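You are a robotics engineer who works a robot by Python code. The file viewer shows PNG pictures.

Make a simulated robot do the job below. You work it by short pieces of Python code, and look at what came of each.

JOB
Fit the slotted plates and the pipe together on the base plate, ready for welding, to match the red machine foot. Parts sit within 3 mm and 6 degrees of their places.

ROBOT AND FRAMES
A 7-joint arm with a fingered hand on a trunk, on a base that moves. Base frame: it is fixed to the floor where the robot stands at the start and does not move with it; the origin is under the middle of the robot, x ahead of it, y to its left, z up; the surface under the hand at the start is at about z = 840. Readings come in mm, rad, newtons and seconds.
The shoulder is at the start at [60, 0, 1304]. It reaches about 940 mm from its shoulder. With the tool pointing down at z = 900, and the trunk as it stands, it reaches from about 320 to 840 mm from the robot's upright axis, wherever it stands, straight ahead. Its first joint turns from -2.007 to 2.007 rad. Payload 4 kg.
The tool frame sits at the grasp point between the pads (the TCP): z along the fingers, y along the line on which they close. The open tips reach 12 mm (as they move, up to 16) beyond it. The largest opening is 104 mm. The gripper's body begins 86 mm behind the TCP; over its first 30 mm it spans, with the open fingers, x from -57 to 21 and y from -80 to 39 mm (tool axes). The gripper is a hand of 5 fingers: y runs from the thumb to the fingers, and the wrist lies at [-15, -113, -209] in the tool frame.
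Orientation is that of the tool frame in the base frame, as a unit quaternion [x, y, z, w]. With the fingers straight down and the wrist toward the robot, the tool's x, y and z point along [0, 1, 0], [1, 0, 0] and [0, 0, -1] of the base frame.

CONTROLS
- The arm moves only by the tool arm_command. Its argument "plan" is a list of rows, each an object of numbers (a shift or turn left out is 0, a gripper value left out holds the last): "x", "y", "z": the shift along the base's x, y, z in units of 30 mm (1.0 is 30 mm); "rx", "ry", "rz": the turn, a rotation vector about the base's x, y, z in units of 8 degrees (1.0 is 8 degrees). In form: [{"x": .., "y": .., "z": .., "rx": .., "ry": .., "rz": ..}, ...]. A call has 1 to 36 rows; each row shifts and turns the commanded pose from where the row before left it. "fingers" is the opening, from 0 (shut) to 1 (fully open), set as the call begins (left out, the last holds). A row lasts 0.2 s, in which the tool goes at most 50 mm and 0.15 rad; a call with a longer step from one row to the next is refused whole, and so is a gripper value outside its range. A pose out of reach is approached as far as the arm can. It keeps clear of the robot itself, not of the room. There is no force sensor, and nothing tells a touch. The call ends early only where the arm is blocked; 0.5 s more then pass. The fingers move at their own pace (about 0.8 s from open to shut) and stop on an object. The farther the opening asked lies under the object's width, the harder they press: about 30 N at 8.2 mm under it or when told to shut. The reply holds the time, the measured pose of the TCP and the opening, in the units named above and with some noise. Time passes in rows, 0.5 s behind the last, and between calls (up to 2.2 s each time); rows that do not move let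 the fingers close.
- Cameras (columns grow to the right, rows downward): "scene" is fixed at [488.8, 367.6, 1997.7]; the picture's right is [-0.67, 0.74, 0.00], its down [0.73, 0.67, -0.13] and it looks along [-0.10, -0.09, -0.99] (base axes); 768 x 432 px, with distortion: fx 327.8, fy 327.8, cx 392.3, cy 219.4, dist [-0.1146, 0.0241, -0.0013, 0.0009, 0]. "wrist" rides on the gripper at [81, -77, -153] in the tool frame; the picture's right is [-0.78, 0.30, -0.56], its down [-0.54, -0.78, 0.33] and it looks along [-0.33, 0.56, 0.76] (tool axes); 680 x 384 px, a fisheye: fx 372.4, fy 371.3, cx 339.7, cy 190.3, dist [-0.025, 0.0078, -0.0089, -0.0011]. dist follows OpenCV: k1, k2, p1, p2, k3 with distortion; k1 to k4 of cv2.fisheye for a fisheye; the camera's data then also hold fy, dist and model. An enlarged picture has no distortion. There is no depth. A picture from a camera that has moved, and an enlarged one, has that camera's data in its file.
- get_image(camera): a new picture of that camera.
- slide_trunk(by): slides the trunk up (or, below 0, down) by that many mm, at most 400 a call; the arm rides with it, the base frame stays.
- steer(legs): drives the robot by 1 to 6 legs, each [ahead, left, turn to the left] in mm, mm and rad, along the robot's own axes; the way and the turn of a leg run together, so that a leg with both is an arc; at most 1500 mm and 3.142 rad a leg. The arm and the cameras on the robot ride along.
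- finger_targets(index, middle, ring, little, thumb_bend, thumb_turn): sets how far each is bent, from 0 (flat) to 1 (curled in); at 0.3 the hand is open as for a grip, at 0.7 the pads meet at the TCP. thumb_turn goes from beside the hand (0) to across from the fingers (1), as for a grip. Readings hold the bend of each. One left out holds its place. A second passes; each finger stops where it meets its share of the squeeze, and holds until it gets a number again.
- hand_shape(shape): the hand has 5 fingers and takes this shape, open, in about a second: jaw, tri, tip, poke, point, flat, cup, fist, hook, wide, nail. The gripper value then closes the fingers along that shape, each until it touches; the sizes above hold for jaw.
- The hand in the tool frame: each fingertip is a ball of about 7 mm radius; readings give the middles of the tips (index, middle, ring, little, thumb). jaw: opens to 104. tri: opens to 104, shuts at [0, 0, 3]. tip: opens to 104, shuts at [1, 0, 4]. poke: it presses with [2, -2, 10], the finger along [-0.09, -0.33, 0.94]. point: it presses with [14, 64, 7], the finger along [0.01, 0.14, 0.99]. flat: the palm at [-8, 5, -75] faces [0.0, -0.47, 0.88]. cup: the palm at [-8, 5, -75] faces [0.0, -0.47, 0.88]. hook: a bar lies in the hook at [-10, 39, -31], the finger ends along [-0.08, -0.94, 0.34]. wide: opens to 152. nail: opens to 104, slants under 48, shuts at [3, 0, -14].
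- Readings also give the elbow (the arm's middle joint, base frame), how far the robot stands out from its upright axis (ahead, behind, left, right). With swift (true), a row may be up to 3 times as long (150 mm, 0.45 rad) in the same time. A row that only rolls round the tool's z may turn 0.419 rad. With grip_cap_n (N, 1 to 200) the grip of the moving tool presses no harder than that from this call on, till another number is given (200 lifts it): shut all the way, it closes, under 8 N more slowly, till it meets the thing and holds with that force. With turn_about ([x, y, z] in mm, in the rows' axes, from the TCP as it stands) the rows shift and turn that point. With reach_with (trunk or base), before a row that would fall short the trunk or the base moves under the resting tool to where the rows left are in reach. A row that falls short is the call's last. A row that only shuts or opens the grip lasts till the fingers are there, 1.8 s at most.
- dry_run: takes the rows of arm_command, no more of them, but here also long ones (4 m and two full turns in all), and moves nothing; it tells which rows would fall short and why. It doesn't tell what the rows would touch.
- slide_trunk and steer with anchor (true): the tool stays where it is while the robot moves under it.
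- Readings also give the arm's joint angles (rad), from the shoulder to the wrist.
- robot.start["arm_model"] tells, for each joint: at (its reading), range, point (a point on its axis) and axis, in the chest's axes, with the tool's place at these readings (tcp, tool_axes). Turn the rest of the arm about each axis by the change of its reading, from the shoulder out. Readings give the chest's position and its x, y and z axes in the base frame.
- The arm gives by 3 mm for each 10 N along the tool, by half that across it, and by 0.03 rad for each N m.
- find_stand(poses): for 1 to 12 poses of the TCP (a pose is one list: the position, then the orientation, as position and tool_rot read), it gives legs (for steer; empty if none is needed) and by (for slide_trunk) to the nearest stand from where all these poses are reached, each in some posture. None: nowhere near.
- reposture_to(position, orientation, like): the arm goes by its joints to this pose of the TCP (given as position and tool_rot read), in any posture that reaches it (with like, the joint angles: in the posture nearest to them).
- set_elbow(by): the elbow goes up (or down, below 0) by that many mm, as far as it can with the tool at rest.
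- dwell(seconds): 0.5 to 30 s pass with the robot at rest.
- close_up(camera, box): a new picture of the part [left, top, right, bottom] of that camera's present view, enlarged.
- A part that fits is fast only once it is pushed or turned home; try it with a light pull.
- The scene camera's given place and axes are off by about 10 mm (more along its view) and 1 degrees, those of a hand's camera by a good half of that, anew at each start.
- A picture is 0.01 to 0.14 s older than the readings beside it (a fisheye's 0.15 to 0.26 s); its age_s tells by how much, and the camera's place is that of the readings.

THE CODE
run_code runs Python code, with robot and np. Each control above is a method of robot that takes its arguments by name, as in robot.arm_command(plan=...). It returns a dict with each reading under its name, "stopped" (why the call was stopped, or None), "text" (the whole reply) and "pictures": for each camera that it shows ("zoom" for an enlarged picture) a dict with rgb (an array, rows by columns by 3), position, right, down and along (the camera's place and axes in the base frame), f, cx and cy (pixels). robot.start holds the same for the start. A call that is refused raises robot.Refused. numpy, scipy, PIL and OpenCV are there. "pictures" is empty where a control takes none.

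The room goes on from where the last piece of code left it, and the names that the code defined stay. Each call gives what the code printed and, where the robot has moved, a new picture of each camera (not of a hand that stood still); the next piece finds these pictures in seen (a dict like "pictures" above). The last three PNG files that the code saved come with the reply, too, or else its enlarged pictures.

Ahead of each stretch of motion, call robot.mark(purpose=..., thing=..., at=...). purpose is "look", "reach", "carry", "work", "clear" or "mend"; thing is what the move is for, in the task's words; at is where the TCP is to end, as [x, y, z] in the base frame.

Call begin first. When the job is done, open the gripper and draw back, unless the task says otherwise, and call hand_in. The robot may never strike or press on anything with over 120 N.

Request:
begin()

```text
The code runs in /workdir/runs/start0.
t: 0.0
position: [470.8, -69.5, 1127.3]
tool_rot: [0.707, 0.707, 0.0, 0.0]
grip_width: 103.7
shape: jaw
bend: [0.3, 0.3, 0.3, 0.3, 0.3, 0.97]
fingertips: [[6.1, 58.3, 2.4], [-10.8, 59.1, 4.9], [-28.4, 59.2, -0.4], [-43.2, 56.6, -19.2], [-0.1, -58.7, 2.1]]
joint angles: [-0.052, 0.372, -0.372, 2.227, -1.312, -0.293, 1.143]
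elbow: [188.2, 5.5, 1629.7]
trunk travel left (down, up): [-884.0, 106.0]
robot x, y, heading: [-0.9, 2.0, -0.001]
stands out: [546.0, 276.0, 276.0, 276.0]
chest position: [1.6, 0.8, 1304.1]
chest axes: [[1.0, 0.0, -0.0011], [0.0, 1.0, -0.0005], [0.0011, 0.0005, 1.0]]
at 0 s; pictures: scene, wrist
```

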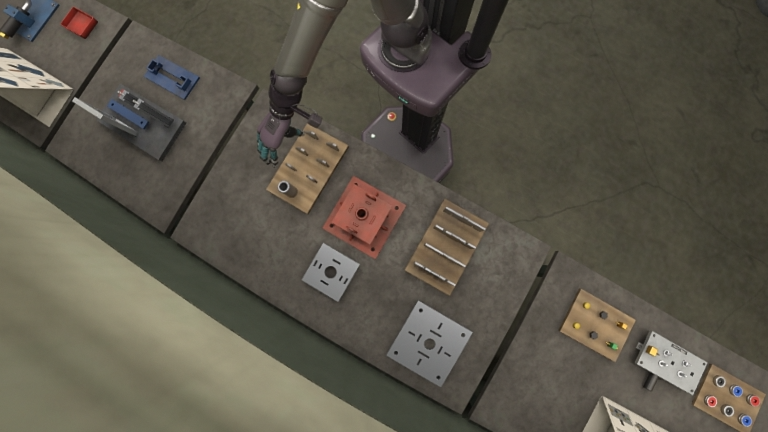

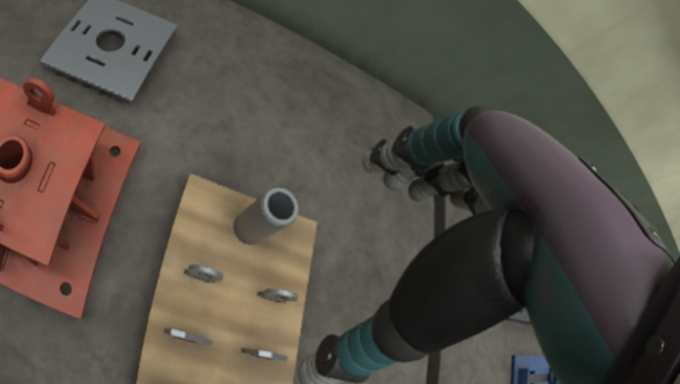

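```python
from PIL import Image
import cv2
print(robot.start.keys())
print(robot.start['arm_model'])
def sv(p,name): Image.fromarray(p['rgb']).save(name)
Z={}
for n,b in dict(red=[315,165,415,265],rackA=[260,120,360,220],rackB=[395,195,500,300]).items():
    r=robot.close_up(camera='scene',box=b); Z[n]=r['pictures']['zoom']; sv(Z[n],n+'.png')
    print({k:v for k,v in Z[n].items() if k!='rgb'},Z[n]['rgb'].shape)
```

```text
dict_keys(['stopped', 'text', 't', 'position', 'tool_rot', 'grip_width', 'shape', 'bend', 'fingertips', 'joint angles', 'elbow', 'trunk travel left (down, up)', 'robot x, y, heading', 'stands out', 'chest position', 'chest axes', 'pictures', 'arm_model'])
{'at': [-0.05323, 0.37245, -0.3721, 2.22634, -1.31231, -0.29322, 1.14354], 'range': [[-1.95477, 1.95477], [-0.31416, 2.70526], [-2.56563, 2.56563], [0.03491, 2.6529], [-2.86234, 2.86234], [-2.00713, 2.00713], [-3.00197, 3.00197]], 'point': [[58.7, -0.6, -99.8], [58.6, -0.6, 0.2], [96.6, 1.4, 98.0], [185.4, 6.0, 326.3], [239.3, -23.4, 232.7], [354.0, -85.9, 33.7], [396.1, -85.9, -22.2]], 'axis': [[0.0011, 0.0005, -1.0], [-0.0532, 0.9986, 0.0004], [0.3624, 0.0189, 0.9318], [0.2888, 0.9483, -0.1316], [0.4816, -0.2626, -0.8361], [-0.7262, 0.4146, -0.5485], [0.6028, 0.0003, -0.7979]], 'slides': [False, False, False, False, False, False, False], 'tcp': [467.7, -70.9, -175.4], 'tool_axes': [[0.0, 1.0, 0.0004], [1.0, 0.0, 0.0012], [0.0012, 0.0004, -1.0]]}
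{'position': array([ 488.8,  367.6, 1997.7]), 'right': array([-0.6713,  0.7412,  0.    ]), 'down': array([ 0.7345,  0.6651, -0.1346]), 'along': array([-0.0998, -0.0904, -0.9909]), 'f': 1411.9, 'cx': 503.3, 'cy': 236.5, 'age_s': 0.066} (435, 768, 3)
{'position': array([ 488.8,  367.6, 1997.7]), 'right': array([-0.6713,  0.7412,  0.    ]), 'down': array([ 0.7345,  0.6651, -0.1346]), 'along': array([-0.0998, -0.0904, -0.9909]), 'f': 1385.7, 'cx': 740.5, 'cy': 432.3, 'age_s': 0.066} (435, 768, 3)
{'position': array([ 488.8,  367.6, 1997.7]), 'right': array([-0.6713,  0.7412,  0.    ]), 'down': array([ 0.7345,  0.6651, -0.1346]), 'along': array([-0.0998, -0.0904, -0.9909]), 'f': 1334.7, 'cx': 155.0, 'cy': 100.2, 'age_s': 0.066} (435, 768, 3)
at 0 s; pictures: red.png, rackA.png, rackB.png
```

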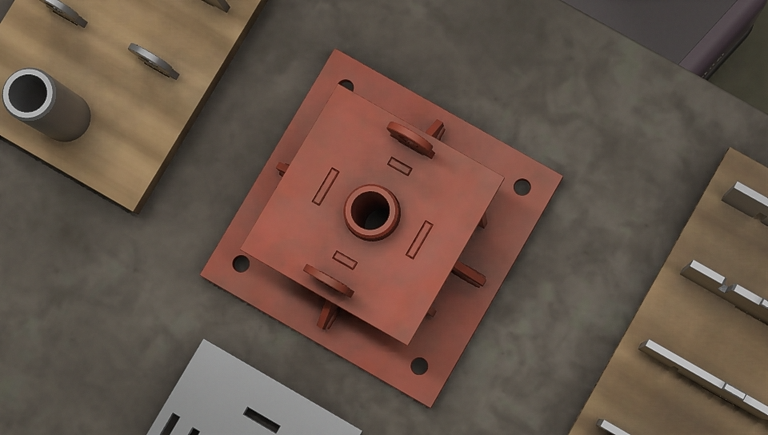

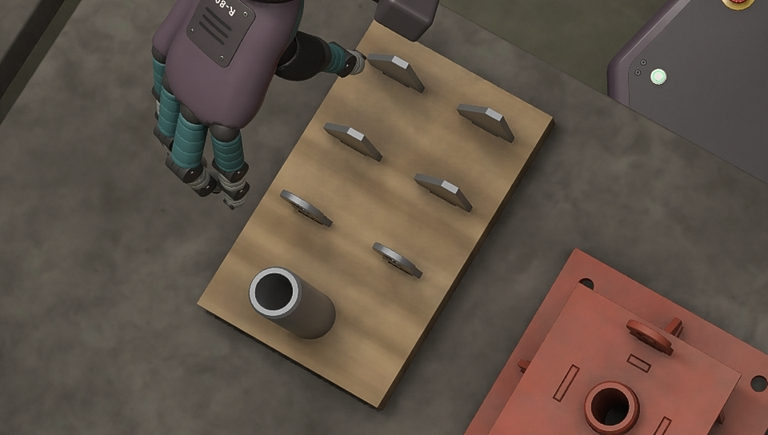

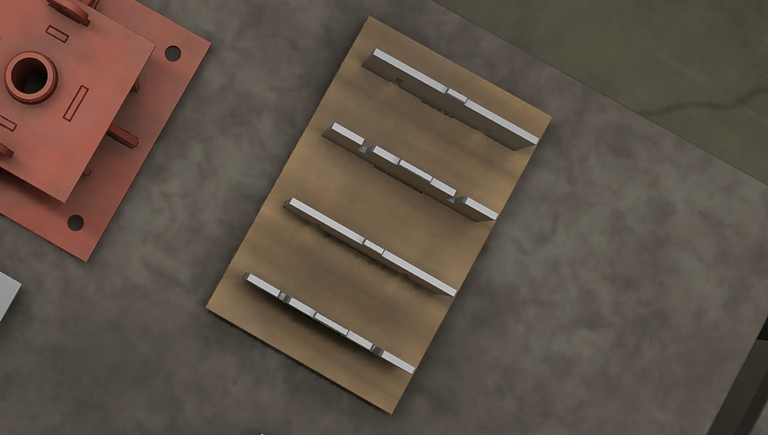

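```python
for n,c,b in [('base','scene',[380,295,480,392]),('top','scene',[295,237,367,307]),('wred','wrist',[0,60,170,330])]:
    r=robot.close_up(camera=c,box=b); Z[n]=r['pictures']['zoom']; sv(Z[n],n+'.png')
    print({k:v for k,v in Z[n].items() if k!='rgb'},Z[n]['rgb'].shape)
print({k:v for k,v in robot.start['pictures']['wrist'].items() if k!='rgb'})
print({k:v for k,v in robot.start['pictures']['scene'].items() if k!='rgb'})
```

```text
{'position': array([ 488.8,  367.6, 1997.7]), 'right': array([-0.6713,  0.7412,  0.    ]), 'down': array([ 0.7345,  0.6651, -0.1346]), 'along': array([-0.0998, -0.0904, -0.9909]), 'f': 1372.9, 'cx': 219.5, 'cy': -319.3, 'age_s': 0.066} (435, 768, 3)
{'position': array([ 488.8,  367.6, 1997.7]), 'right': array([-0.6713,  0.7412,  0.    ]), 'down': array([ 0.7345,  0.6651, -0.1346]), 'along': array([-0.0998, -0.0904, -0.9909]), 'f': 1986.9, 'cx': 761.6, 'cy': -107.0, 'age_s': 0.066} (435, 768, 3)
{'position': array([ 395. ,   11.7, 1280.8]), 'right': array([ 0.2967, -0.7761,  0.5565]), 'down': array([-0.7771, -0.5349, -0.3317]), 'along': array([ 0.5551, -0.3341, -0.7618]), 'f': 576.1, 'cx': 911.1, 'cy': 325.7, 'age_s': 0.208} (680, 680, 3)
{'position': array([ 395. ,   11.7, 1280.8]), 'right': array([ 0.2967, -0.7761,  0.5565]), 'down': array([-0.7771, -0.5349, -0.3317]), 'along': array([ 0.5551, -0.3341, -0.7618]), 'f': 372.4, 'cx': 339.7, 'cy': 190.3, 'fy': 371.3, 'dist': array([-0.025 ,  0.0078, -0.0089, -0.0011]), 'model': 'fisheye', 'age_s': 0.208}
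{'position': array([ 488.8,  367.6, 1997.7]), 'right': array([-0.6713,  0.7412,  0.    ]), 'down': array([ 0.7345,  0.6651, -0.1346]), 'along': array([-0.0998, -0.0904, -0.9909]), 'f': 327.8, 'cx': 392.3, 'cy': 219.4, 'fy': 327.8, 'dist': array([-0.1146,  0.0241, -0.0013,  0.0009,  0.    ]), 'model': 'radial', 'age_s': 0.066}
at 0 s; pictures: base.png, top.png, wred.png
```

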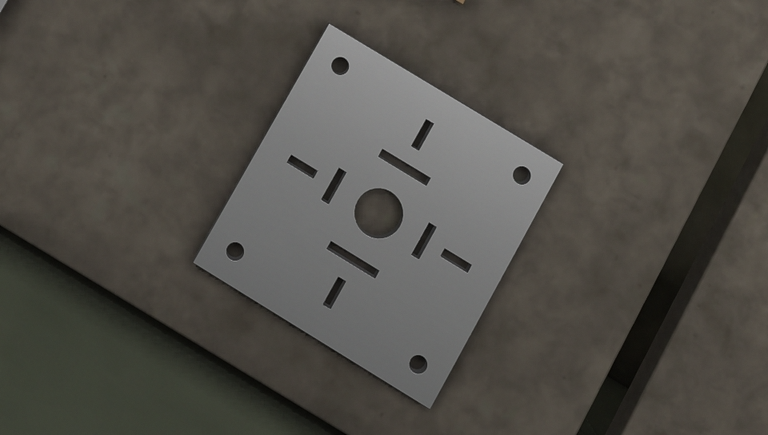

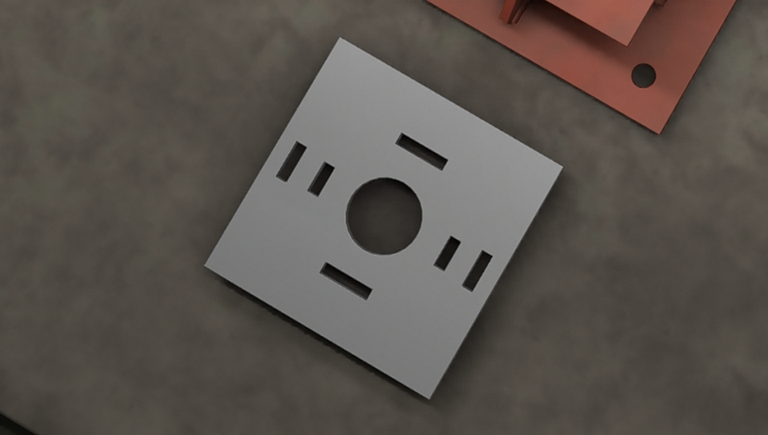

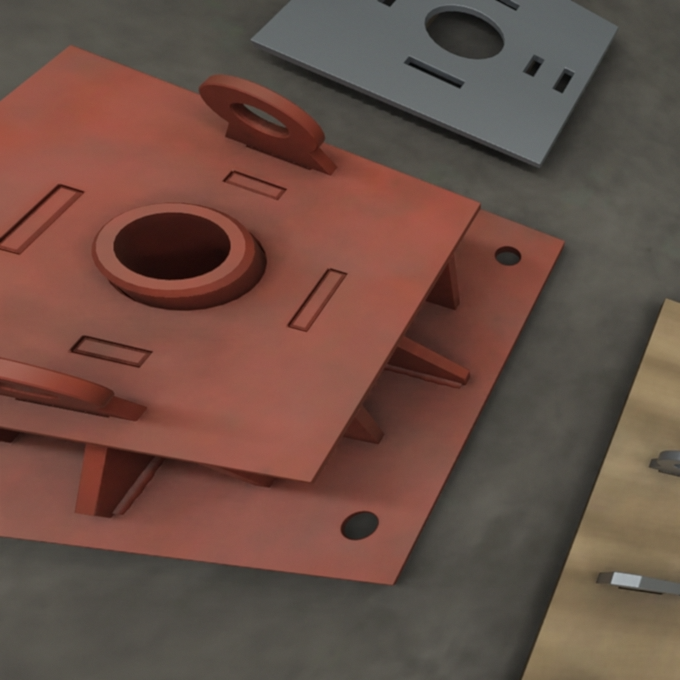

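```python
def zoom(c,b,n,up=1):
    r=robot.close_up(camera=c,box=b); p=r['pictures']['zoom']; Z[n]=p
    im=Image.fromarray(p['rgb'])
    if up!=1: im=im.resize((int(im.width*up),int(im.height*up)),Image.BICUBIC)
    im.save(n+'.png'); print(n,p['f'],p['cx'],p['cy'],p['rgb'].shape); return p
zoom('scene',[425,195,495,255],'rB1',2)
zoom('scene',[405,235,475,295],'rB2',2)
zoom('wrist',[150,170,330,384],'wA',1.5)
```

```text
rB1 2347.3 -105.5 176.3 (435, 768, 3)
rB2 2336.2 39.9 -111.5 (435, 768, 3)
wA 955.5 656.2 57.5 (680, 680, 3)
at 0 s; pictures: rB1.png, rB2.png, wA.png
```

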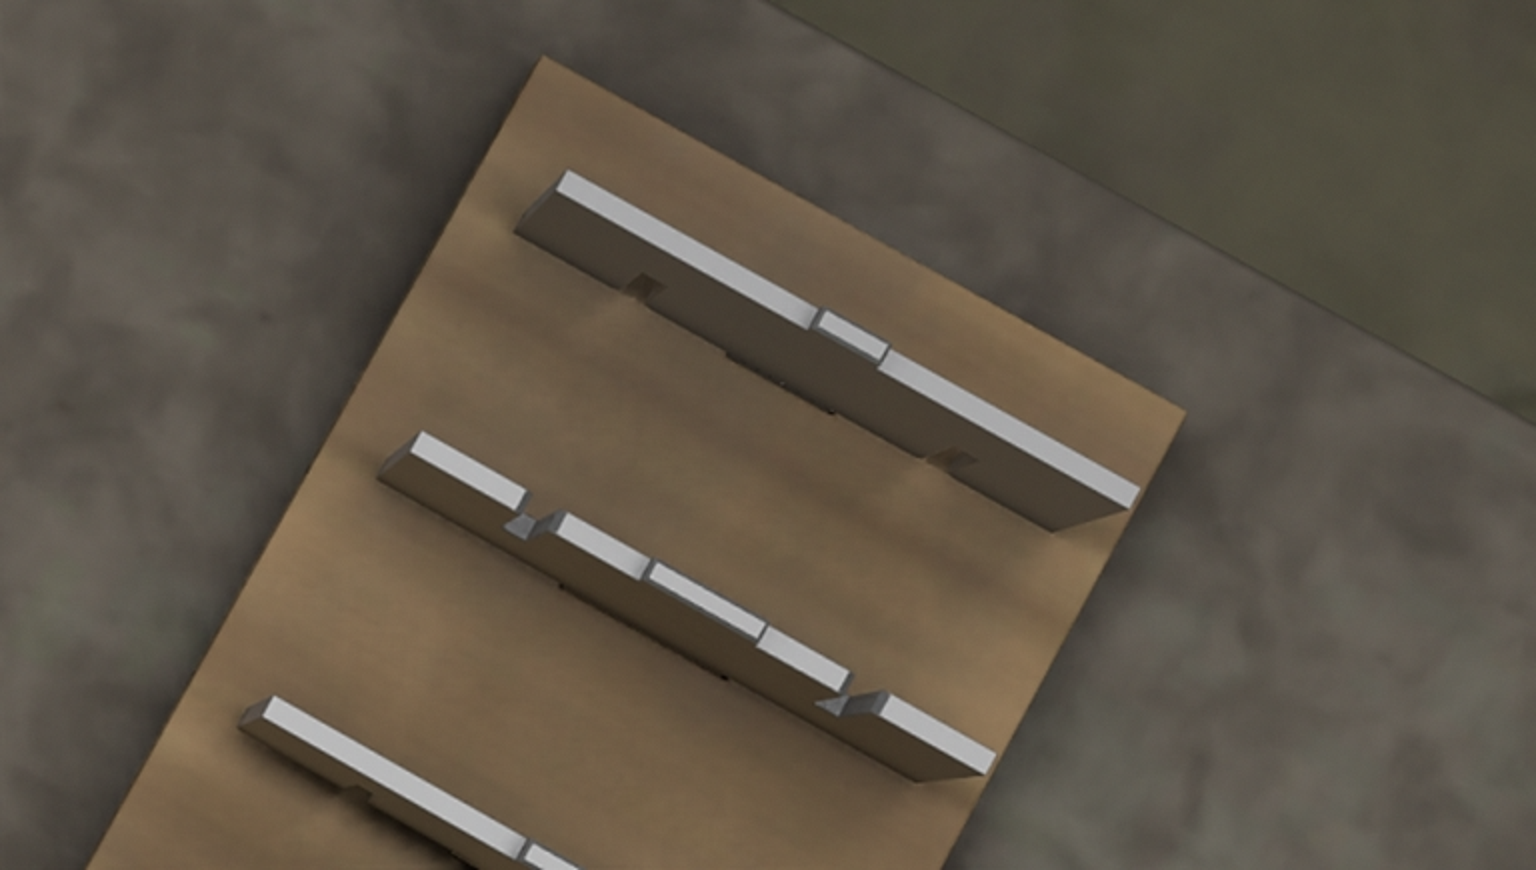

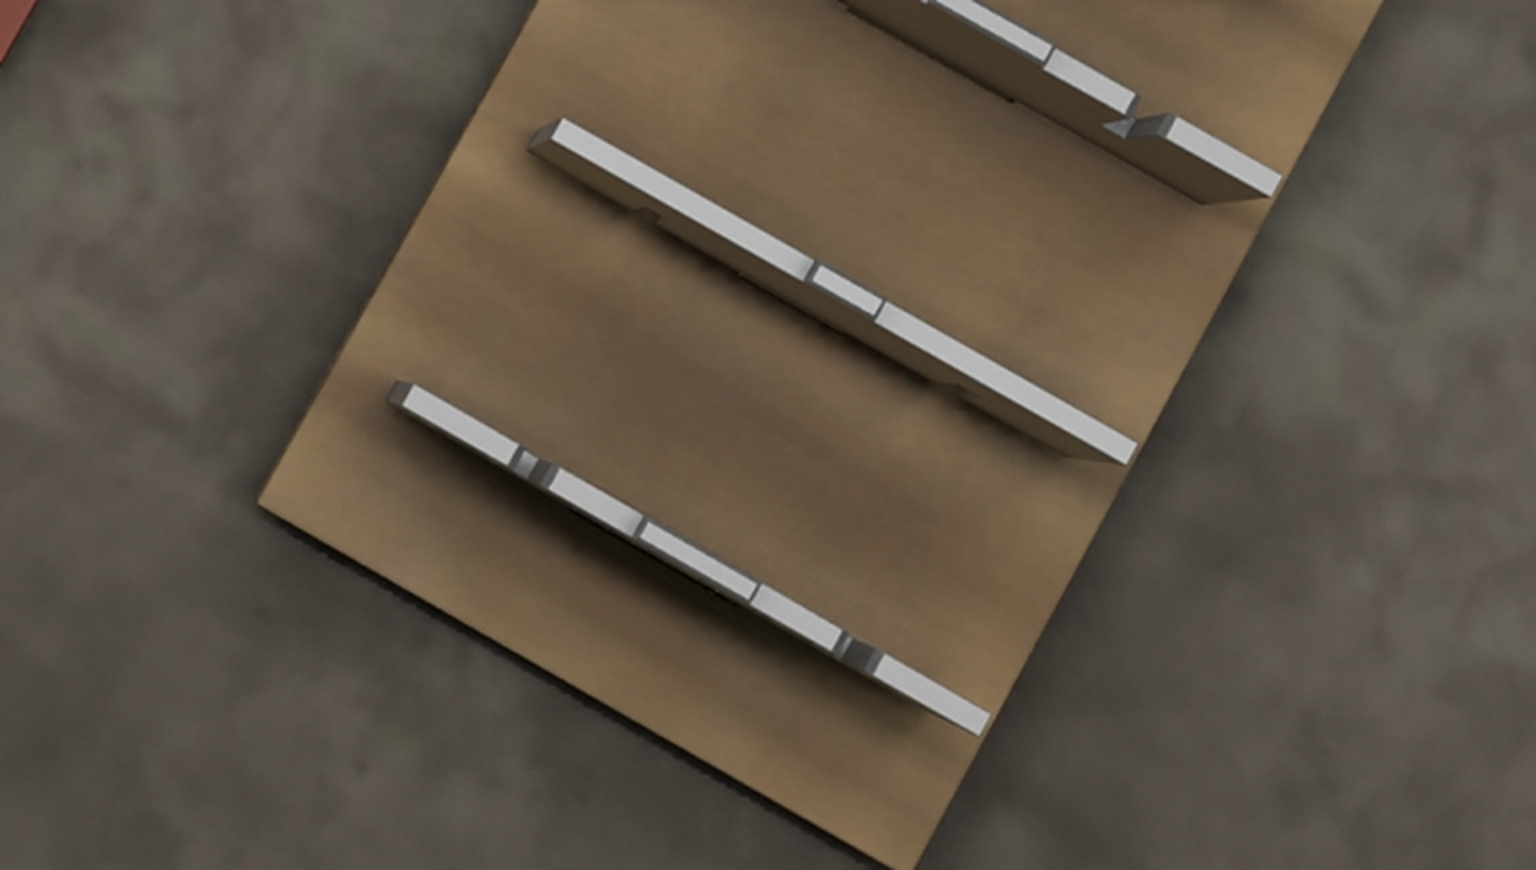

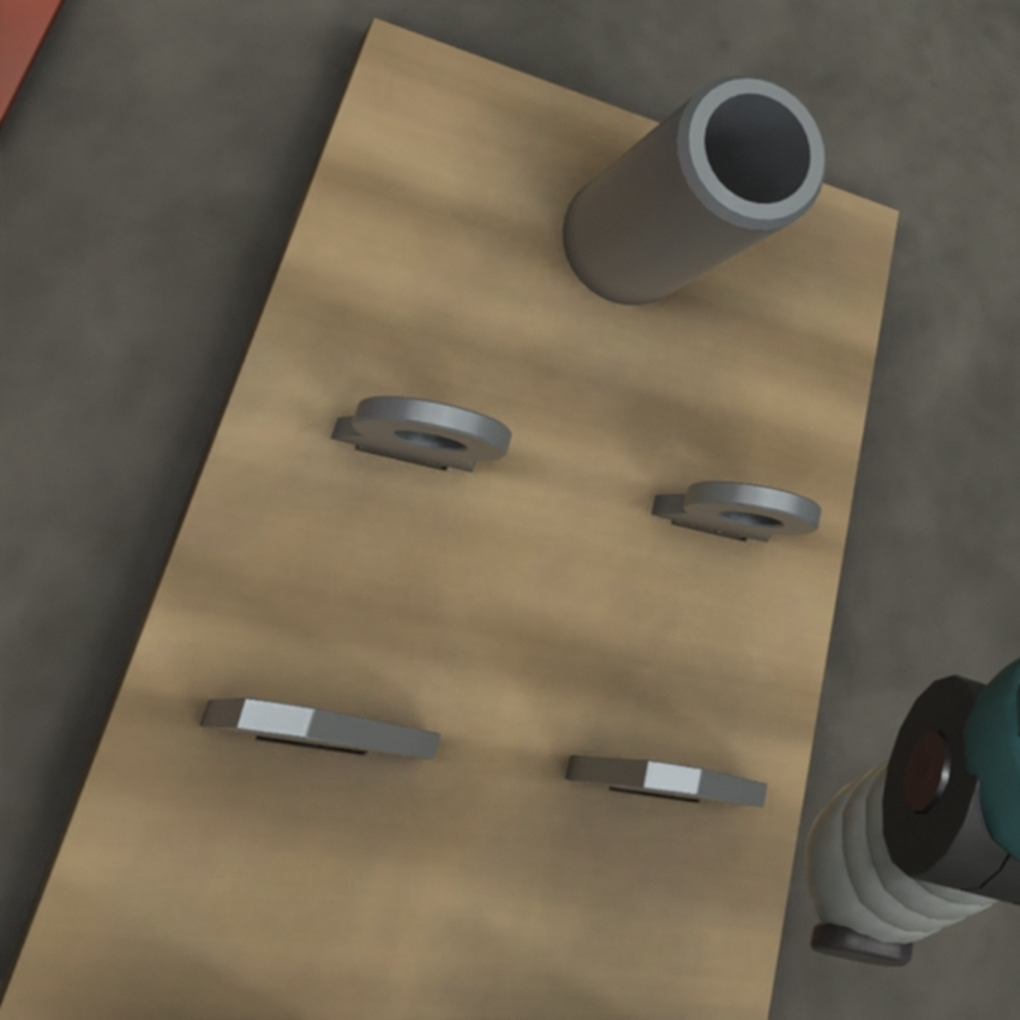

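```python
from scipy.spatial.transform import Rotation as R
np.set_printoptions(precision=1,suppress=True,linewidth=160)
def camR(p): 
    M=np.array([p['right'],p['down'],p['along']],float).T
    U,S,Vt=np.linalg.svd(M); return U@Vt
def ray(p,u,v):
    if 'dist' in p:
        K=np.array([[p['f'],0,p['cx']],[0,p['fy'],p['cy']],[0,0,1.]])
        pt=np.array([[[u,v]]],float)
        q=(cv2.fisheye.undistortPoints(pt,K,np.array(p['dist'])) if p['model']=='fisheye' else cv2.undistortPoints(pt,K,np.array(p['dist'])))[0,0]
    else: q=[(u-p['cx'])/p['f'],(v-p['cy'])/p['f']]
    d=camR(p)@np.array([q[0],q[1],1.]); return d/np.linalg.norm(d)
def hit(p,u,v,z):
    d=ray(p,u,v); o=np.array(p['position'],float); return o+d*(z-o[2])/d[2]
def proj(p,X):
    X=np.atleast_2d(np.array(X,float)); c=(X-np.array(p['position']))@camR(p)
    if 'dist' in p:
        K=np.array([[p['f'],0,p['cx']],[0,p['fy'],p['cy']],[0,0,1.]])
        if p['model']=='fisheye': return cv2.fisheye.projectPoints(c[None].copy(),np.zeros(3),np.zeros(3),K,np.array(p['dist']))[0][0]
        return cv2.projectPoints(c.copy(),np.zeros(3),np.zeros(3),K,np.array(p['dist']))[0][:,0]
    return np.c_[p['f']*c[:,0]/c[:,2]+p['cx'],p['f']*c[:,1]/c[:,2]+p['cy']]
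def tri(obs):
    A=np.zeros((3,3));b=np.zeros(3)
    for p,u,v in obs:
        d=ray(p,u,v);M=np.eye(3)-np.outer(d,d);A+=M;b+=M@np.array(p['position'])
    X=np.linalg.solve(A,b)
    return X,[round(float(np.linalg.norm(np.cross(X-np.array(p['position']),ray(p,u,v)))),1) for p,u,v in obs]
print('rackA corner',tri([(Z['rackA'],380,407),(Z['wA'],375/1.5,19/1.5)]),tri([(Z['rackA'],197,303),(Z['wA'],899/1.5,211/1.5)]))
print('pipe top',tri([(Z['rackA'],274,291),(Z['wA'],756/1.5,149/1.5)]))
print('red base',tri([(Z['red'],201,274),(Z['wred'],563,241)]),tri([(Z['red'],335,49),(Z['wred'],394,584)]))
print('red top',tri([(Z['red'],240,249),(Z['wred'],480,203)]),tri([(Z['red'],337,84),(Z['wred'],311,480)]),tri([(Z['red'],408,345),(Z['wred'],71,46)]))
print('red pipe',tri([(Z['red'],370,209),(Z['wred'],171,246)]))
print('top',tri([(Z['top'],340,38),(Z['wred'],540,163)]),tri([(Z['top'],563,167),(Z['wred'],251,39)]),tri([(Z['top'],205,265),(Z['wred'],618,26)]))
for n,pts in dict(base=[(329,24),(563,165),(430,408),(194,262),(378,213)],top=[(340,38),(563,167),(430,398),(205,265),(384,216)],rackB=[(370,16),(551,117),(391,412),(207,306)],rackA=[(552,118),(380,407),(197,303)],red=[(335,49),(563,176),(430,407),(201,274)]).items():
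    P=np.array([hit(Z[n],u,v,850) for u,v in pts]);print(n,P,np.linalg.norm(np.diff(P,axis=0),axis=1))
```

```text
rackA corner (array([564.7,  29.5, 902.8]), [12.9, 12.9]) (array([ 593.4, -123.9,  929. ]), [6.7, 6.7])
pipe top (array([ 543.2,  -55.5, 1003.4]), [7.9, 7.9])
red base (array([569. ,  99.9, 886.2]), [12.7, 12.7]) (array([364.1,  51.6, 855.6]), [13.2, 13.2])
red top (array([532.1, 125.2, 952.7]), [12.3, 12.3]) (array([392.2,  94. , 939.1]), [12.3, 12.3]) (array([502.5, 268.7, 943.6]), [12.6, 12.6])
red pipe (array([446.9, 181.4, 959.2]), [12.1, 12.1])
top (array([604.4, 138.9, 893.7]), [12.8, 12.8]) (array([576. , 280.8, 884.9]), [13.2, 13.2]) (array([741.8, 169.5, 895.3]), [12.3, 12.3])
base [[522.8 518.9 850. ]
 [479.3 732.  850. ]
 [690.2 773.5 850. ]
 [733.8 562.  850. ]
 [607.1 646.1 850. ]] [217.5 215.  215.9 152.1]
top [[599.2 139.2 850. ]
 [566.8 284.9 850. ]
 [711.5 317.2 850. ]
 [743.8 171.6 850. ]
 [655.6 228.1 850. ]] [149.2 148.3 149.1 104.7]
rackB [[191.8 352.5 850. ]
 [153.8 527.1 850. ]
 [436.2 587.7 850. ]
 [474.4 414.2 850. ]] [178.7 288.8 177.7]
rackA [[ 279.6  -41.2  850. ]
 [ 560.1   24.7  850. ]
 [ 600.2 -152.3  850. ]] [288.2 181.4]
red [[350.4  52.6 850. ]
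 [302.8 265.6 850. ]
 [515.9 312.3 850. ]
 [562.  100.5 850. ]] [218.3 218.1 216.7]
at 0 s; pictures: none, as the robot has not moved
```

```python
import time
S0=robot.start['pictures']['scene']; W0=robot.start['pictures']['wrist']
zoom('scene',[330,60,580,280],'edge',1.5)
zoom('scene',[330,180,402,252],'red6',2)
zoom('scene',[268,122,350,204],'rA6',2)
for uv in [(258,87),(555,251),(463,414),(172,236)]:
    P=hit(S0,*uv,845); a=np.radians(12.5); print(P,P[0]*np.cos(a)+P[1]*np.sin(a),-P[0]*np.sin(a)+P[1]*np.cos(a))
```

```text
edge 612.6 257.4 316.7 (435, 768, 3)
red6 1971.1 543.3 238.0 (435, 768, 3)
rA6 1687.3 821.8 514.5 (435, 768, 3)
[ 338.7 -477.3  845. ] 227.3443638620791 -539.3247095963759
[ 64.8 774.4 845. ] 230.84516646597575 742.0048210678998
[710.3 895.  845. ] 887.1715324649355 720.048544931155
[ 970.2 -303.3  845. ] 881.611636203948 -506.0648047499599
at 0 s; pictures: edge.png, red6.png, rA6.png
```

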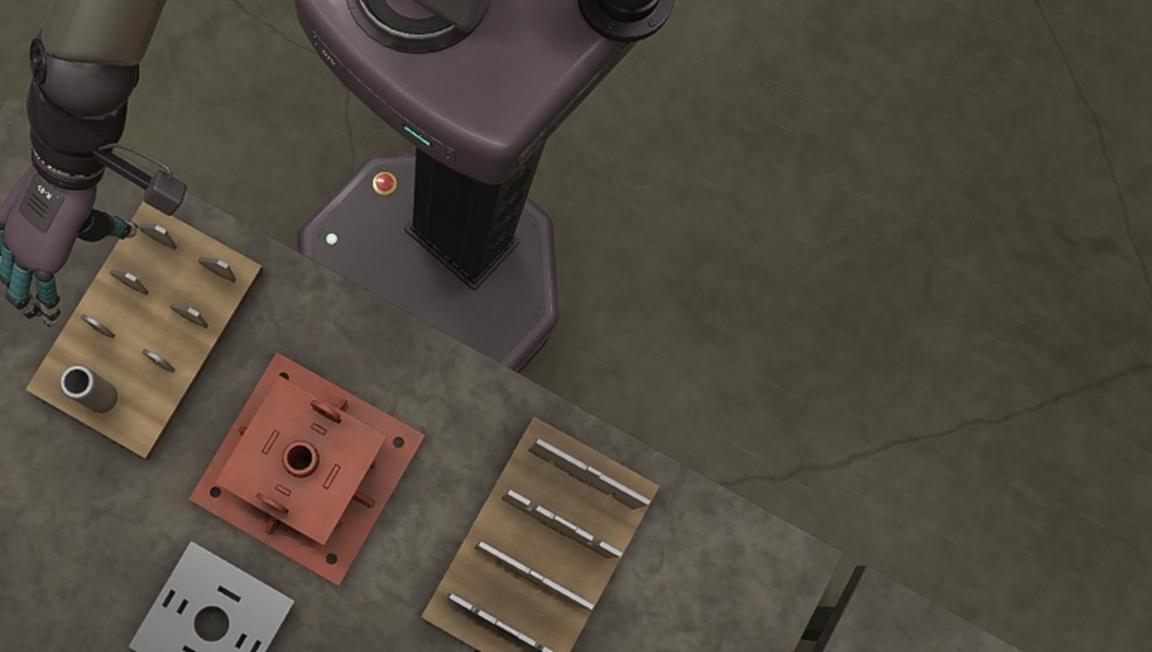

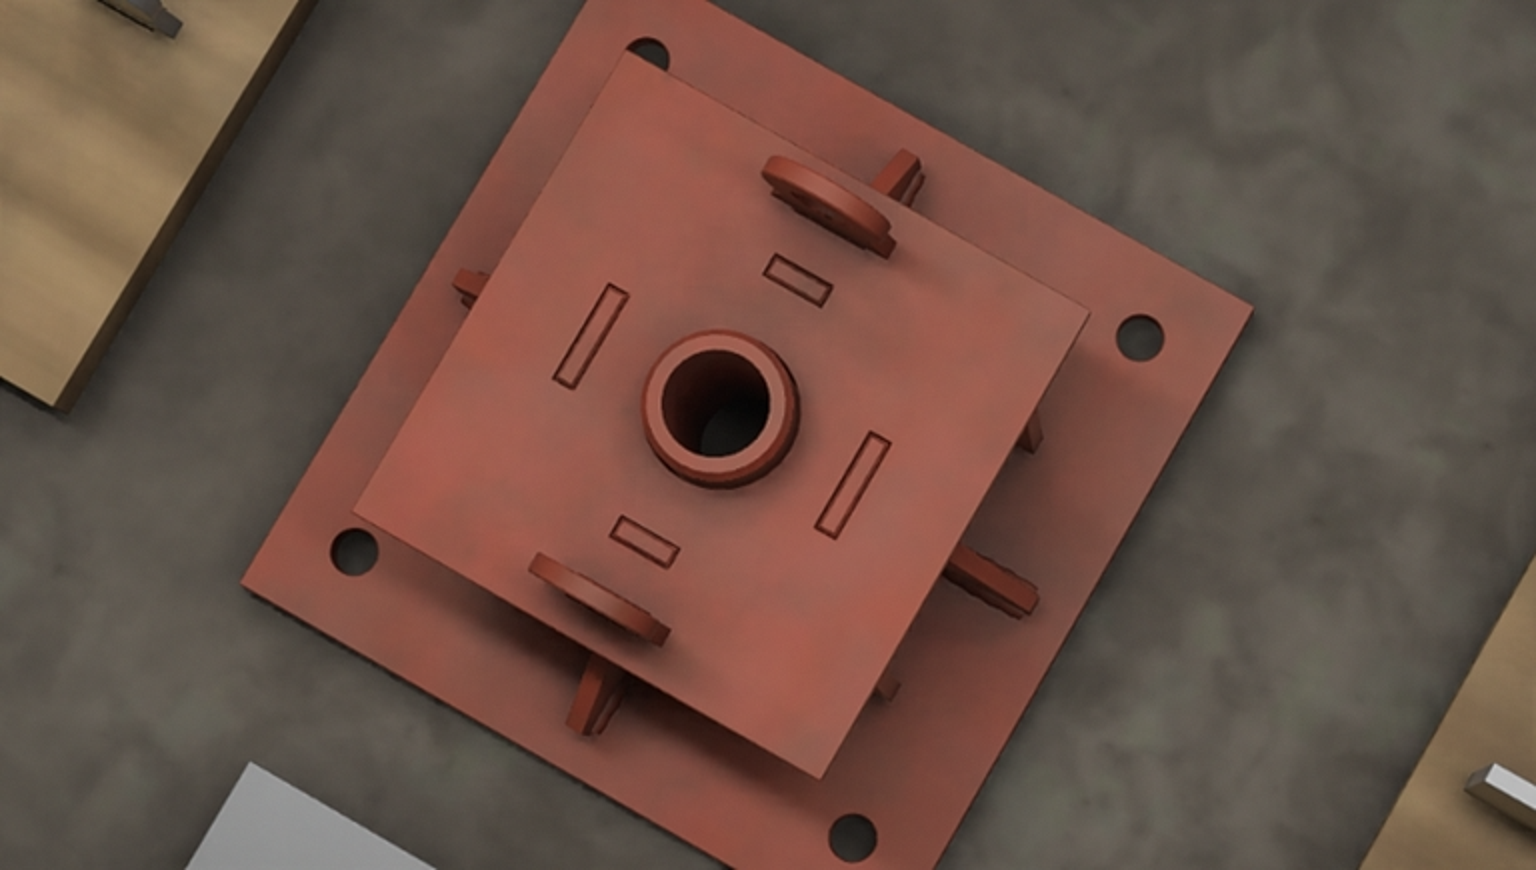

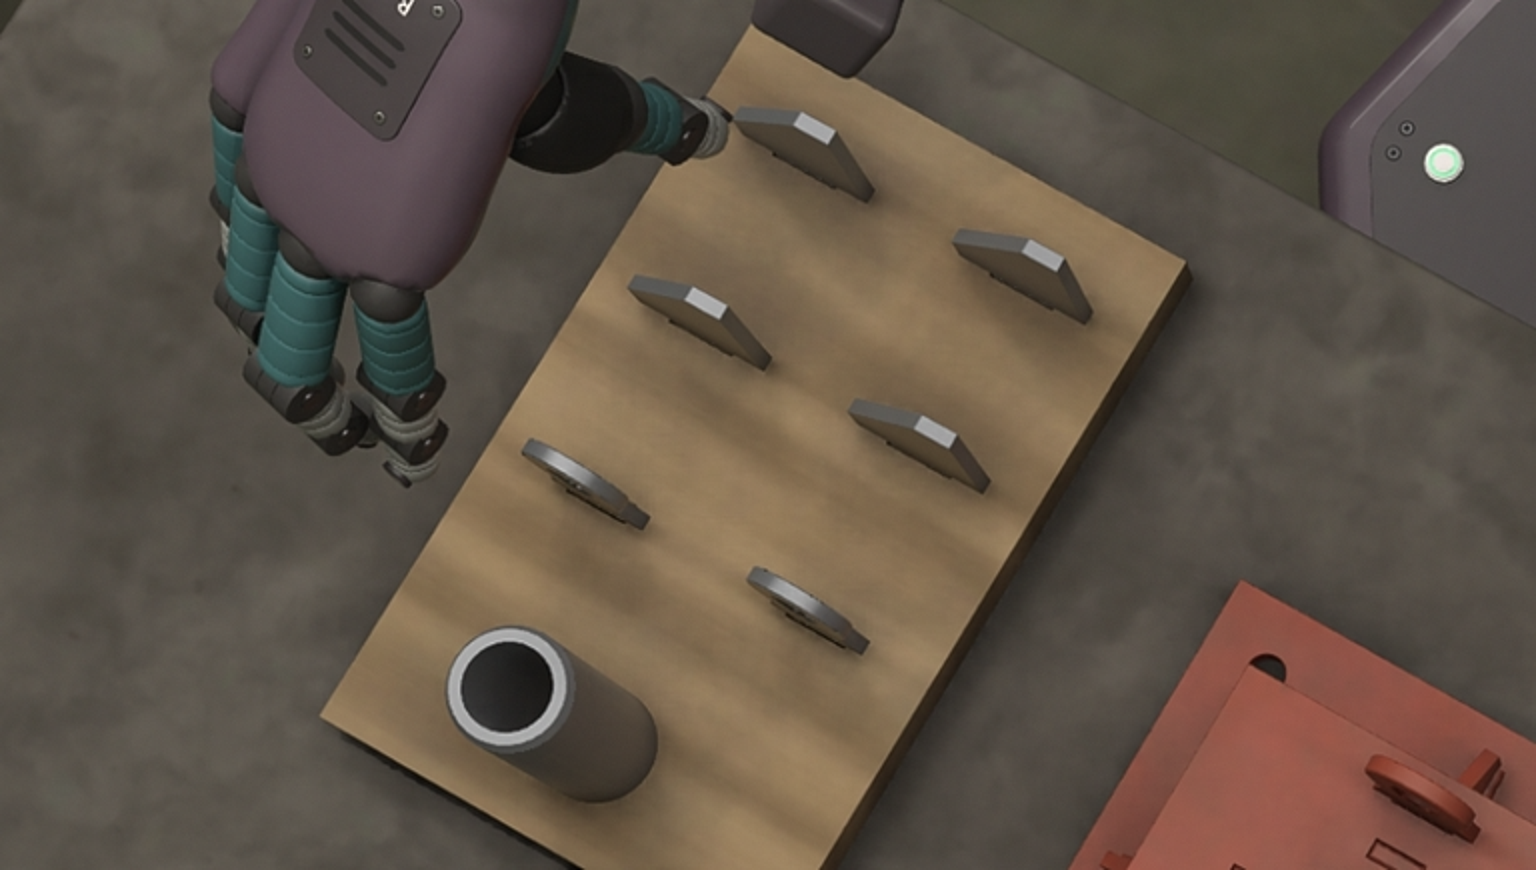

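```python
zoom('scene',[470,225,600,350],'gap1',1.5)
zoom('scene',[160,60,290,240],'gap2',1.5)
zoom('scene',[355,95,465,190],'rbase',1.5)
```

```text
gap1 1063.8 -102.3 -18.4 (435, 768, 3)
gap2 730.2 781.5 385.7 (435, 768, 3)
rbase 1463.3 303.0 566.5 (435, 768, 3)
at 0 s; pictures: gap1.png, gap2.png, rbase.png
```

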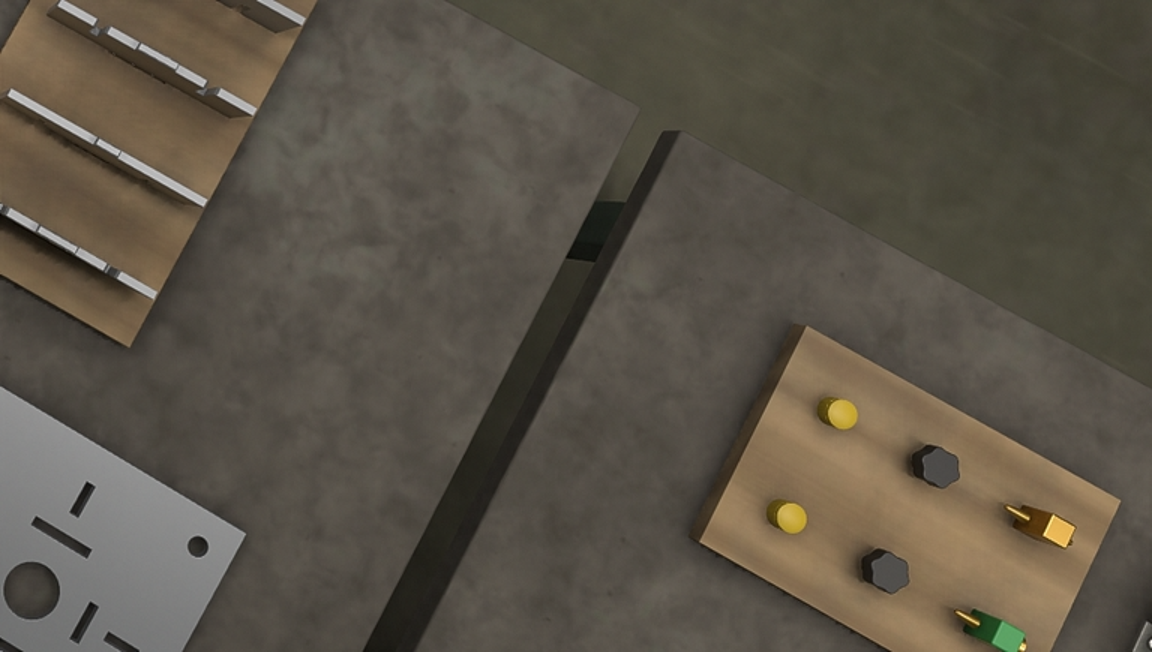

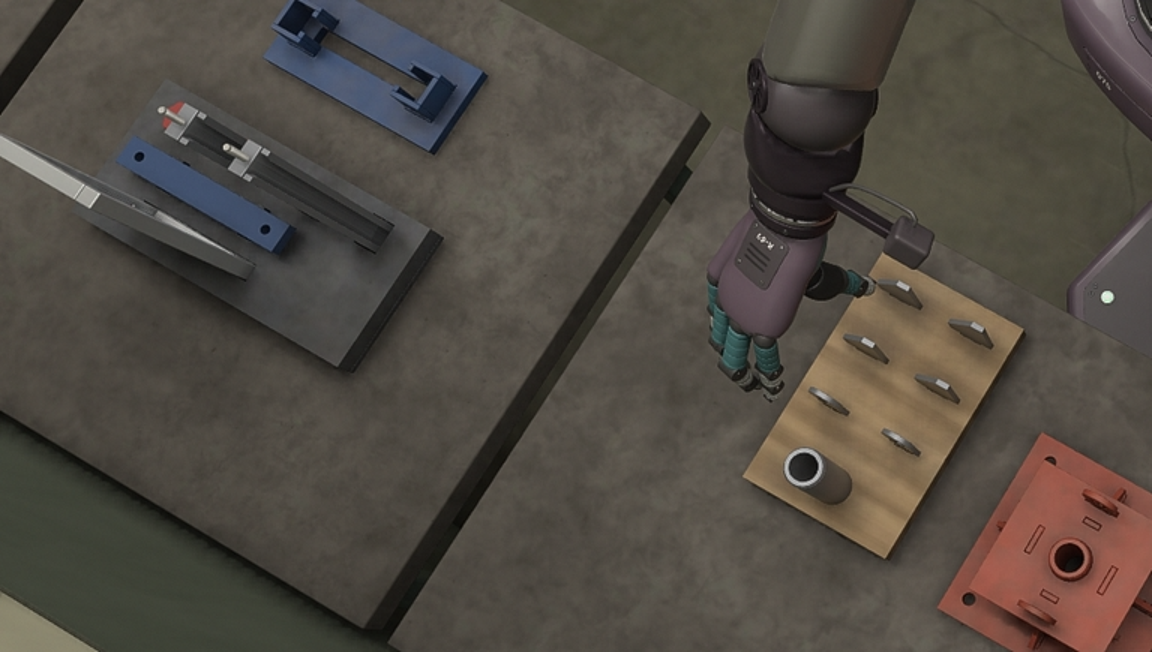

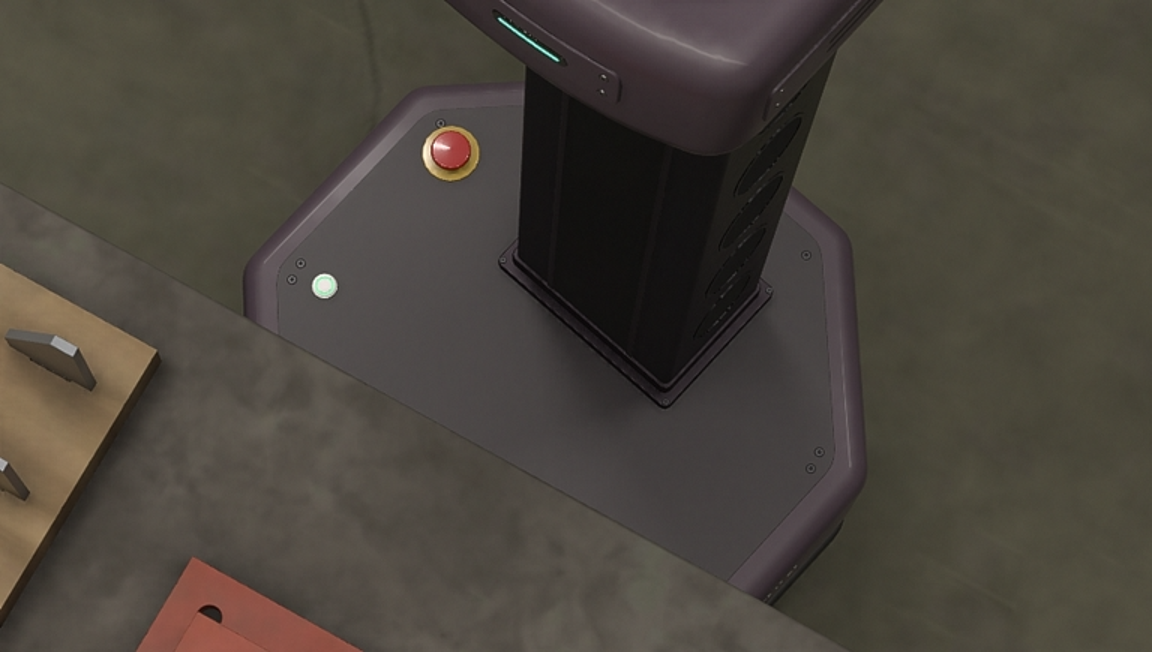

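```python
from scipy.optimize import least_squares
AM=robot.start['arm_model']; QAT=np.array(AM['at']); QR=np.array(AM['range'])
def fk(q,full=False):
    Rm=np.eye(3); t=np.zeros(3); pts=[]
    for i in range(7):
        a=np.array(AM['axis'][i]);a=a/np.linalg.norm(a); p=np.array(AM['point'][i])
        pts.append(Rm@p+t)
        Ri=R.from_rotvec(a*(q[i]-QAT[i])).as_matrix(); t=t+Rm@(p-Ri@p); Rm=Rm@Ri
    out=(Rm@np.array(AM['tcp'])+t, Rm@np.array(AM['tool_axes']).T)
    return out+(pts,) if full else out
def Rz(a): return R.from_euler('z',a,degrees=True).as_matrix()
R0=np.array([[0,1,0],[1,0,0],[0,0,-1.]]).T
def tool(yaw,tx=0,ty=0): return Rz(yaw)@R0@R.from_rotvec(np.radians([tx,ty,0])).as_matrix()
def ik(P,Rt,q0):
    def f(q):
        p,r=fk(q); m=np.maximum(0,0.25-np.minimum(q-QR[:,0],QR[:,1]-q))
        return np.r_[p-P,200*R.from_matrix(r@Rt.T).as_rotvec(),0.3*(q-q0),3*m]
    s=least_squares(f,np.clip(q0,QR[:,0]+.01,QR[:,1]-.01),bounds=(QR[:,0],QR[:,1])); return s.x,np.linalg.norm(s.fun[:6])
np.set_printoptions(precision=2)
T=[('B1',290,391,900,0),('B2',365,391,900,0),('B4',515,391,900,0),('baseU',773,500,900,0),('baseV+',732,541,900,90),('baseV-',732,541,900,-90),('gusF+',803,500,890,90),('gusF-',803,500,890,-90),('gusN+',661,500,890,90),('gus side',732,571,890,0),('A1',295,-150,890,0),('A2',295,-230,890,0),('pipe',520,-190,940,0),('top',689,81,850,0),('top90',689,81,850,90)]
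for st in [(0,300,0),(60,220,0),(80,200,0),(40,200,10),(60,260,0)]:
    print(st)
    for n,u,v,z,yaw in T:
        Rb=Rz(st[2]); P=Rb.T@np.array([u-st[0],v-st[1],z-1304]); 
        q0=QAT.copy(); q0[0]=-np.arctan2(P[1],P[0])
        q,e=ik(P,Rb.T@tool(yaw),q0); print('  ',n,round(e,1),q)
```

```text
(0, 300, 0)
   B1 0.0 [-1.03  1.36 -0.28  2.44  0.31 -1.03  0.81]
   B2 0.0 [-0.93  1.29 -0.43  2.3   0.1  -0.86  0.81]
   B4 0.0 [-0.75  1.27 -0.57  1.92 -0.27 -0.55  0.97]
   baseU 0.0 [-0.23  1.53  0.19  0.69 -0.87  0.39  0.9 ]
   baseV+ 17.8 [-0.2   1.84 -0.75  0.03 -1.7  -1.17  1.52]
   baseV- 47.5 [-0.49  1.82  0.24  0.03 -0.81  1.45  2.15]
   gusF+ 60.9 [-0.14  1.84 -0.75  0.03 -1.68 -1.05  1.44]
   gusF- 79.0 [-0.39  1.83  0.28  0.03 -0.88  1.28  2.09]
   gusN+ 0.0 [-0.3   1.57 -0.45  0.71 -1.85 -1.11  1.12]
   gus side 0.0 [-0.4   1.51  0.07  0.77 -0.89  0.39  1.15]
   A1 0.0 [ 1.14  1.26 -0.24  1.46 -1.68 -0.82  0.68]
   A2 0.0 [ 1.17  1.4  -0.33  1.11 -1.8  -0.95  0.93]
   pipe 0.0 [ 0.78  1.41 -0.43  0.89 -1.77 -0.86  1.4 ]
   top 0.0 [ 0.28  1.51 -0.29  0.98 -1.52 -0.41  1.46]
   top90 42.6 [ 0.46  1.89 -0.81  0.03 -1.75 -1.41  0.96]
(60, 220, 0)
   B1 0.0 [-1.71  1.32 -0.34  2.39  0.59 -0.6   1.12]
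   B2 0.0 [-1.53  1.35 -0.51  2.31  0.25 -0.6   1.22]
   B4 0.0 [-1.13  1.31 -0.63  2.   -0.13 -0.48  1.18]
   baseU 0.0 [-0.45  1.45  0.01  0.88 -0.92  0.35  1.25]
   baseV+ 0.0 [-0.42  1.72 -0.6   0.34 -1.77 -1.11  1.47]
   baseV- 42.2 [-0.62  1.82  0.26  0.03 -0.77  1.53  2.26]
   gusF+ 31.9 [-0.25  1.85 -0.75  0.03 -1.69 -1.08  1.54]
   gusF- 67.4 [-0.52  1.83  0.27  0.03 -0.83  1.39  2.19]
   gusN+ 0.0 [-0.46  1.45 -0.35  0.98 -1.8  -0.94  1.06]
   gus side 0.0 [-0.61  1.47 -0.04  0.86 -0.9   0.41  1.38]
   A1 0.0 [ 1.23  1.18 -0.2   1.78 -1.53 -0.8   0.32]
   A2 0.0 [ 1.26  1.25 -0.23  1.5  -1.73 -0.86  0.59]
   pipe 0.0 [ 0.8   1.19 -0.27  1.4  -1.63 -0.71  1.  ]
   top 0.0 [ 0.11  1.39 -0.31  1.38 -0.88 -0.44  0.89]
   top90 0.0 [ 0.28  1.75 -0.57  0.45 -1.92 -1.43  0.82]
(80, 200, 0)
   B1 0.0 [-1.71  1.26 -0.26  2.36  0.8  -0.58  0.93]
   B2 0.0 [-1.71  1.37 -0.54  2.3   0.24 -0.49  1.37]
   B4 0.0 [-1.24  1.32 -0.65  2.02 -0.1  -0.45  1.25]
   baseU 0.0 [-0.52  1.42 -0.03  0.93 -0.92  0.34  1.34]
   baseV+ 0.0 [-0.49  1.65 -0.53  0.5  -1.79 -1.05  1.41]
   baseV- 39.7 [-0.66  1.82  0.26  0.03 -0.76  1.56  2.29]
   gusF+ 22.7 [-0.29  1.85 -0.75  0.03 -1.7  -1.09  1.57]
   gusF- 63.1 [-0.56  1.83  0.27  0.03 -0.81  1.42  2.21]
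   gusN+ 0.0 [-0.51  1.42 -0.32  1.06 -1.78 -0.9   1.03]
   gus side 0.0 [-0.67  1.46 -0.07  0.89 -0.89  0.42  1.44]
   A1 0.0 [ 1.27  1.17 -0.2   1.85 -1.51 -0.81  0.22]
   A2 0.0 [ 1.3   1.23 -0.22  1.59 -1.72 -0.85  0.5 ]
   pipe 0.0 [ 0.82  1.14 -0.24  1.51 -1.57 -0.69  0.89]
   top 0.0 [ 0.03  1.37 -0.35  1.47 -0.75 -0.5   0.82]
   top90 0.0 [ 0.22  1.65 -0.47  0.69 -1.99 -1.34  0.72]
(40, 200, 10)
   B1 0.0 [-1.66  1.39 -0.5   2.35  0.3  -0.5   1.45]
   B2 0.0 [-1.34  1.35 -0.56  2.26  0.17 -0.55  1.26]
   B4 0.0 [-0.93  1.32 -0.65  1.93 -0.19 -0.43  1.23]
   baseU 0.0 [-0.25  1.52  0.09  0.72 -0.86  0.43  1.11]
   baseV+ 8.0 [-0.16  1.84 -0.75  0.03 -1.71 -1.12  1.63]
   baseV- 56.4 [-0.44  1.81  0.28  0.03 -0.8   1.48  2.25]
   gusF+ 46.6 [-0.09  1.85 -0.75  0.03 -1.68 -1.02  1.54]
   gusF- 82.0 [-0.34  1.82  0.3   0.03 -0.85  1.33  2.19]
   gusN+ 0.0 [-0.29  1.51 -0.4   0.85 -1.81 -0.99  1.15]
   gus side 0.0 [-0.4   1.54  0.03  0.69 -0.85  0.49  1.25]
   A1 0.0 [ 1.34  1.18 -0.21  1.8  -1.47 -0.8   0.31]
   A2 0.0 [ 1.39  1.24 -0.23  1.53 -1.69 -0.83  0.59]
   pipe 0.0 [ 0.93  1.19 -0.27  1.38 -1.62 -0.69  1.04]
   top 0.0 [ 0.27  1.4  -0.29  1.31 -0.95 -0.39  0.96]
   top90 0.1 [ 0.49  1.86 -0.7   0.18 -1.82 -1.48  0.97]
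(60, 260, 0)
   B1 0.0 [-1.52  1.37 -0.24  2.46  0.57 -0.83  1.06]
   B2 0.0 [-1.28  1.33 -0.39  2.37  0.31 -0.8   0.98]
   B4 0.0 [-0.99  1.29 -0.58  2.05 -0.1  -0.58  1.03]
   baseU 0.0 [-0.41  1.4  -0.02  0.98 -0.96  0.27  1.29]
   baseV+ 0.0 [-0.39  1.65 -0.53  0.49 -1.8  -1.11  1.34]
   baseV- 28.0 [-0.58  1.82  0.23  0.03 -0.76  1.56  2.22]
   gusF+ 26.4 [-0.2   1.85 -0.75  0.03 -1.7  -1.13  1.5 ]
   gusF- 55.1 [-0.48  1.83  0.25  0.03 -0.82  1.4   2.15]
   gusN+ 0.0 [-0.4   1.42 -0.33  1.04 -1.82 -0.96  0.98]
   gus side 0.0 [-0.58  1.42 -0.1   0.99 -0.94  0.31  1.44]
   A1 0.0 [ 1.26  1.21 -0.21  1.65 -1.65 -0.82  0.46]
   A2 0.0 [ 1.26  1.31 -0.27  1.34 -1.79 -0.92  0.72]
   pipe 0.0 [ 0.83  1.25 -0.31  1.25 -1.71 -0.78  1.11]
   top 0.0 [ 0.23  1.39 -0.25  1.32 -1.03 -0.43  0.92]
   top90 0.1 [ 0.41  1.88 -0.74  0.14 -1.82 -1.52  0.93]
at 0 s; pictures: none, as the robot has not moved
```

```python
import pickle
VIEWS={}
def cz(cam,box):
    r=robot.close_up(camera=cam,box=[float(b) for b in box]); p=r['pictures']['zoom']; p['tcp']=np.array(r['position']); p['quat']=np.array(r['tool_rot']); return p
def mosaic(name,s=170):
    r=robot.get_image(camera='wrist'); L=[]
    xs=np.linspace(0,680-s,int(np.ceil(680/s))); ys=np.linspace(0,384-s,int(np.ceil(384/s)))
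    for y in ys:
        for x in xs: L.append(cz('wrist',[x,y,x+s,y+s]))
    VIEWS[name]=dict(r={k:v for k,v in r.items() if k!='pictures'},full=r['pictures']['wrist'],z=L); return VIEWS[name]
t0=time.time(); v=mosaic('w0'); print(time.time()-t0)
for p in v['z']: print(p['position'],p['f'],p['cx'],p['cy'],p['tcp'],p['quat'].tolist())
SZ=[]
for cx,cy in [(315,145),(305,175),(290,200),(365,195),(365,240),(332,258),(332,288),(460,215),(445,245),(435,280),(430,318),(430,345),(430,372)]:
    SZ.append(cz('scene',[cx-62,cy-34,cx+62,cy+34]))
print([round(p['f']) for p in SZ],time.time()-t0)
print(v['r']['text'])
```

```text
Traceback (most recent call last):
  File "code8", line 11, in <module>
    t0=time.time(); v=mosaic('w0'); print(time.time()-t0)
                      ~~~~~~^^^^^^
  File "code8", line 9, in mosaic
    for x in xs: L.append(cz('wrist',[x,y,x+s,y+s]))
                          ~~^^^^^^^^^^^^^^^^^^^^^^^
  File "code8", line 4, in cz
    r=robot.close_up(camera=cam,box=[float(b) for b in box]); p=r['pictures']['zoom']; p['tcp']=np.array(r['position']); p['quat']=np.array(r['tool_rot']); return p
                                                                                                         ~^^^^^^^^^^^^
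KeyError: 'position'
at 0 s; pictures: 018_zoom.png
```

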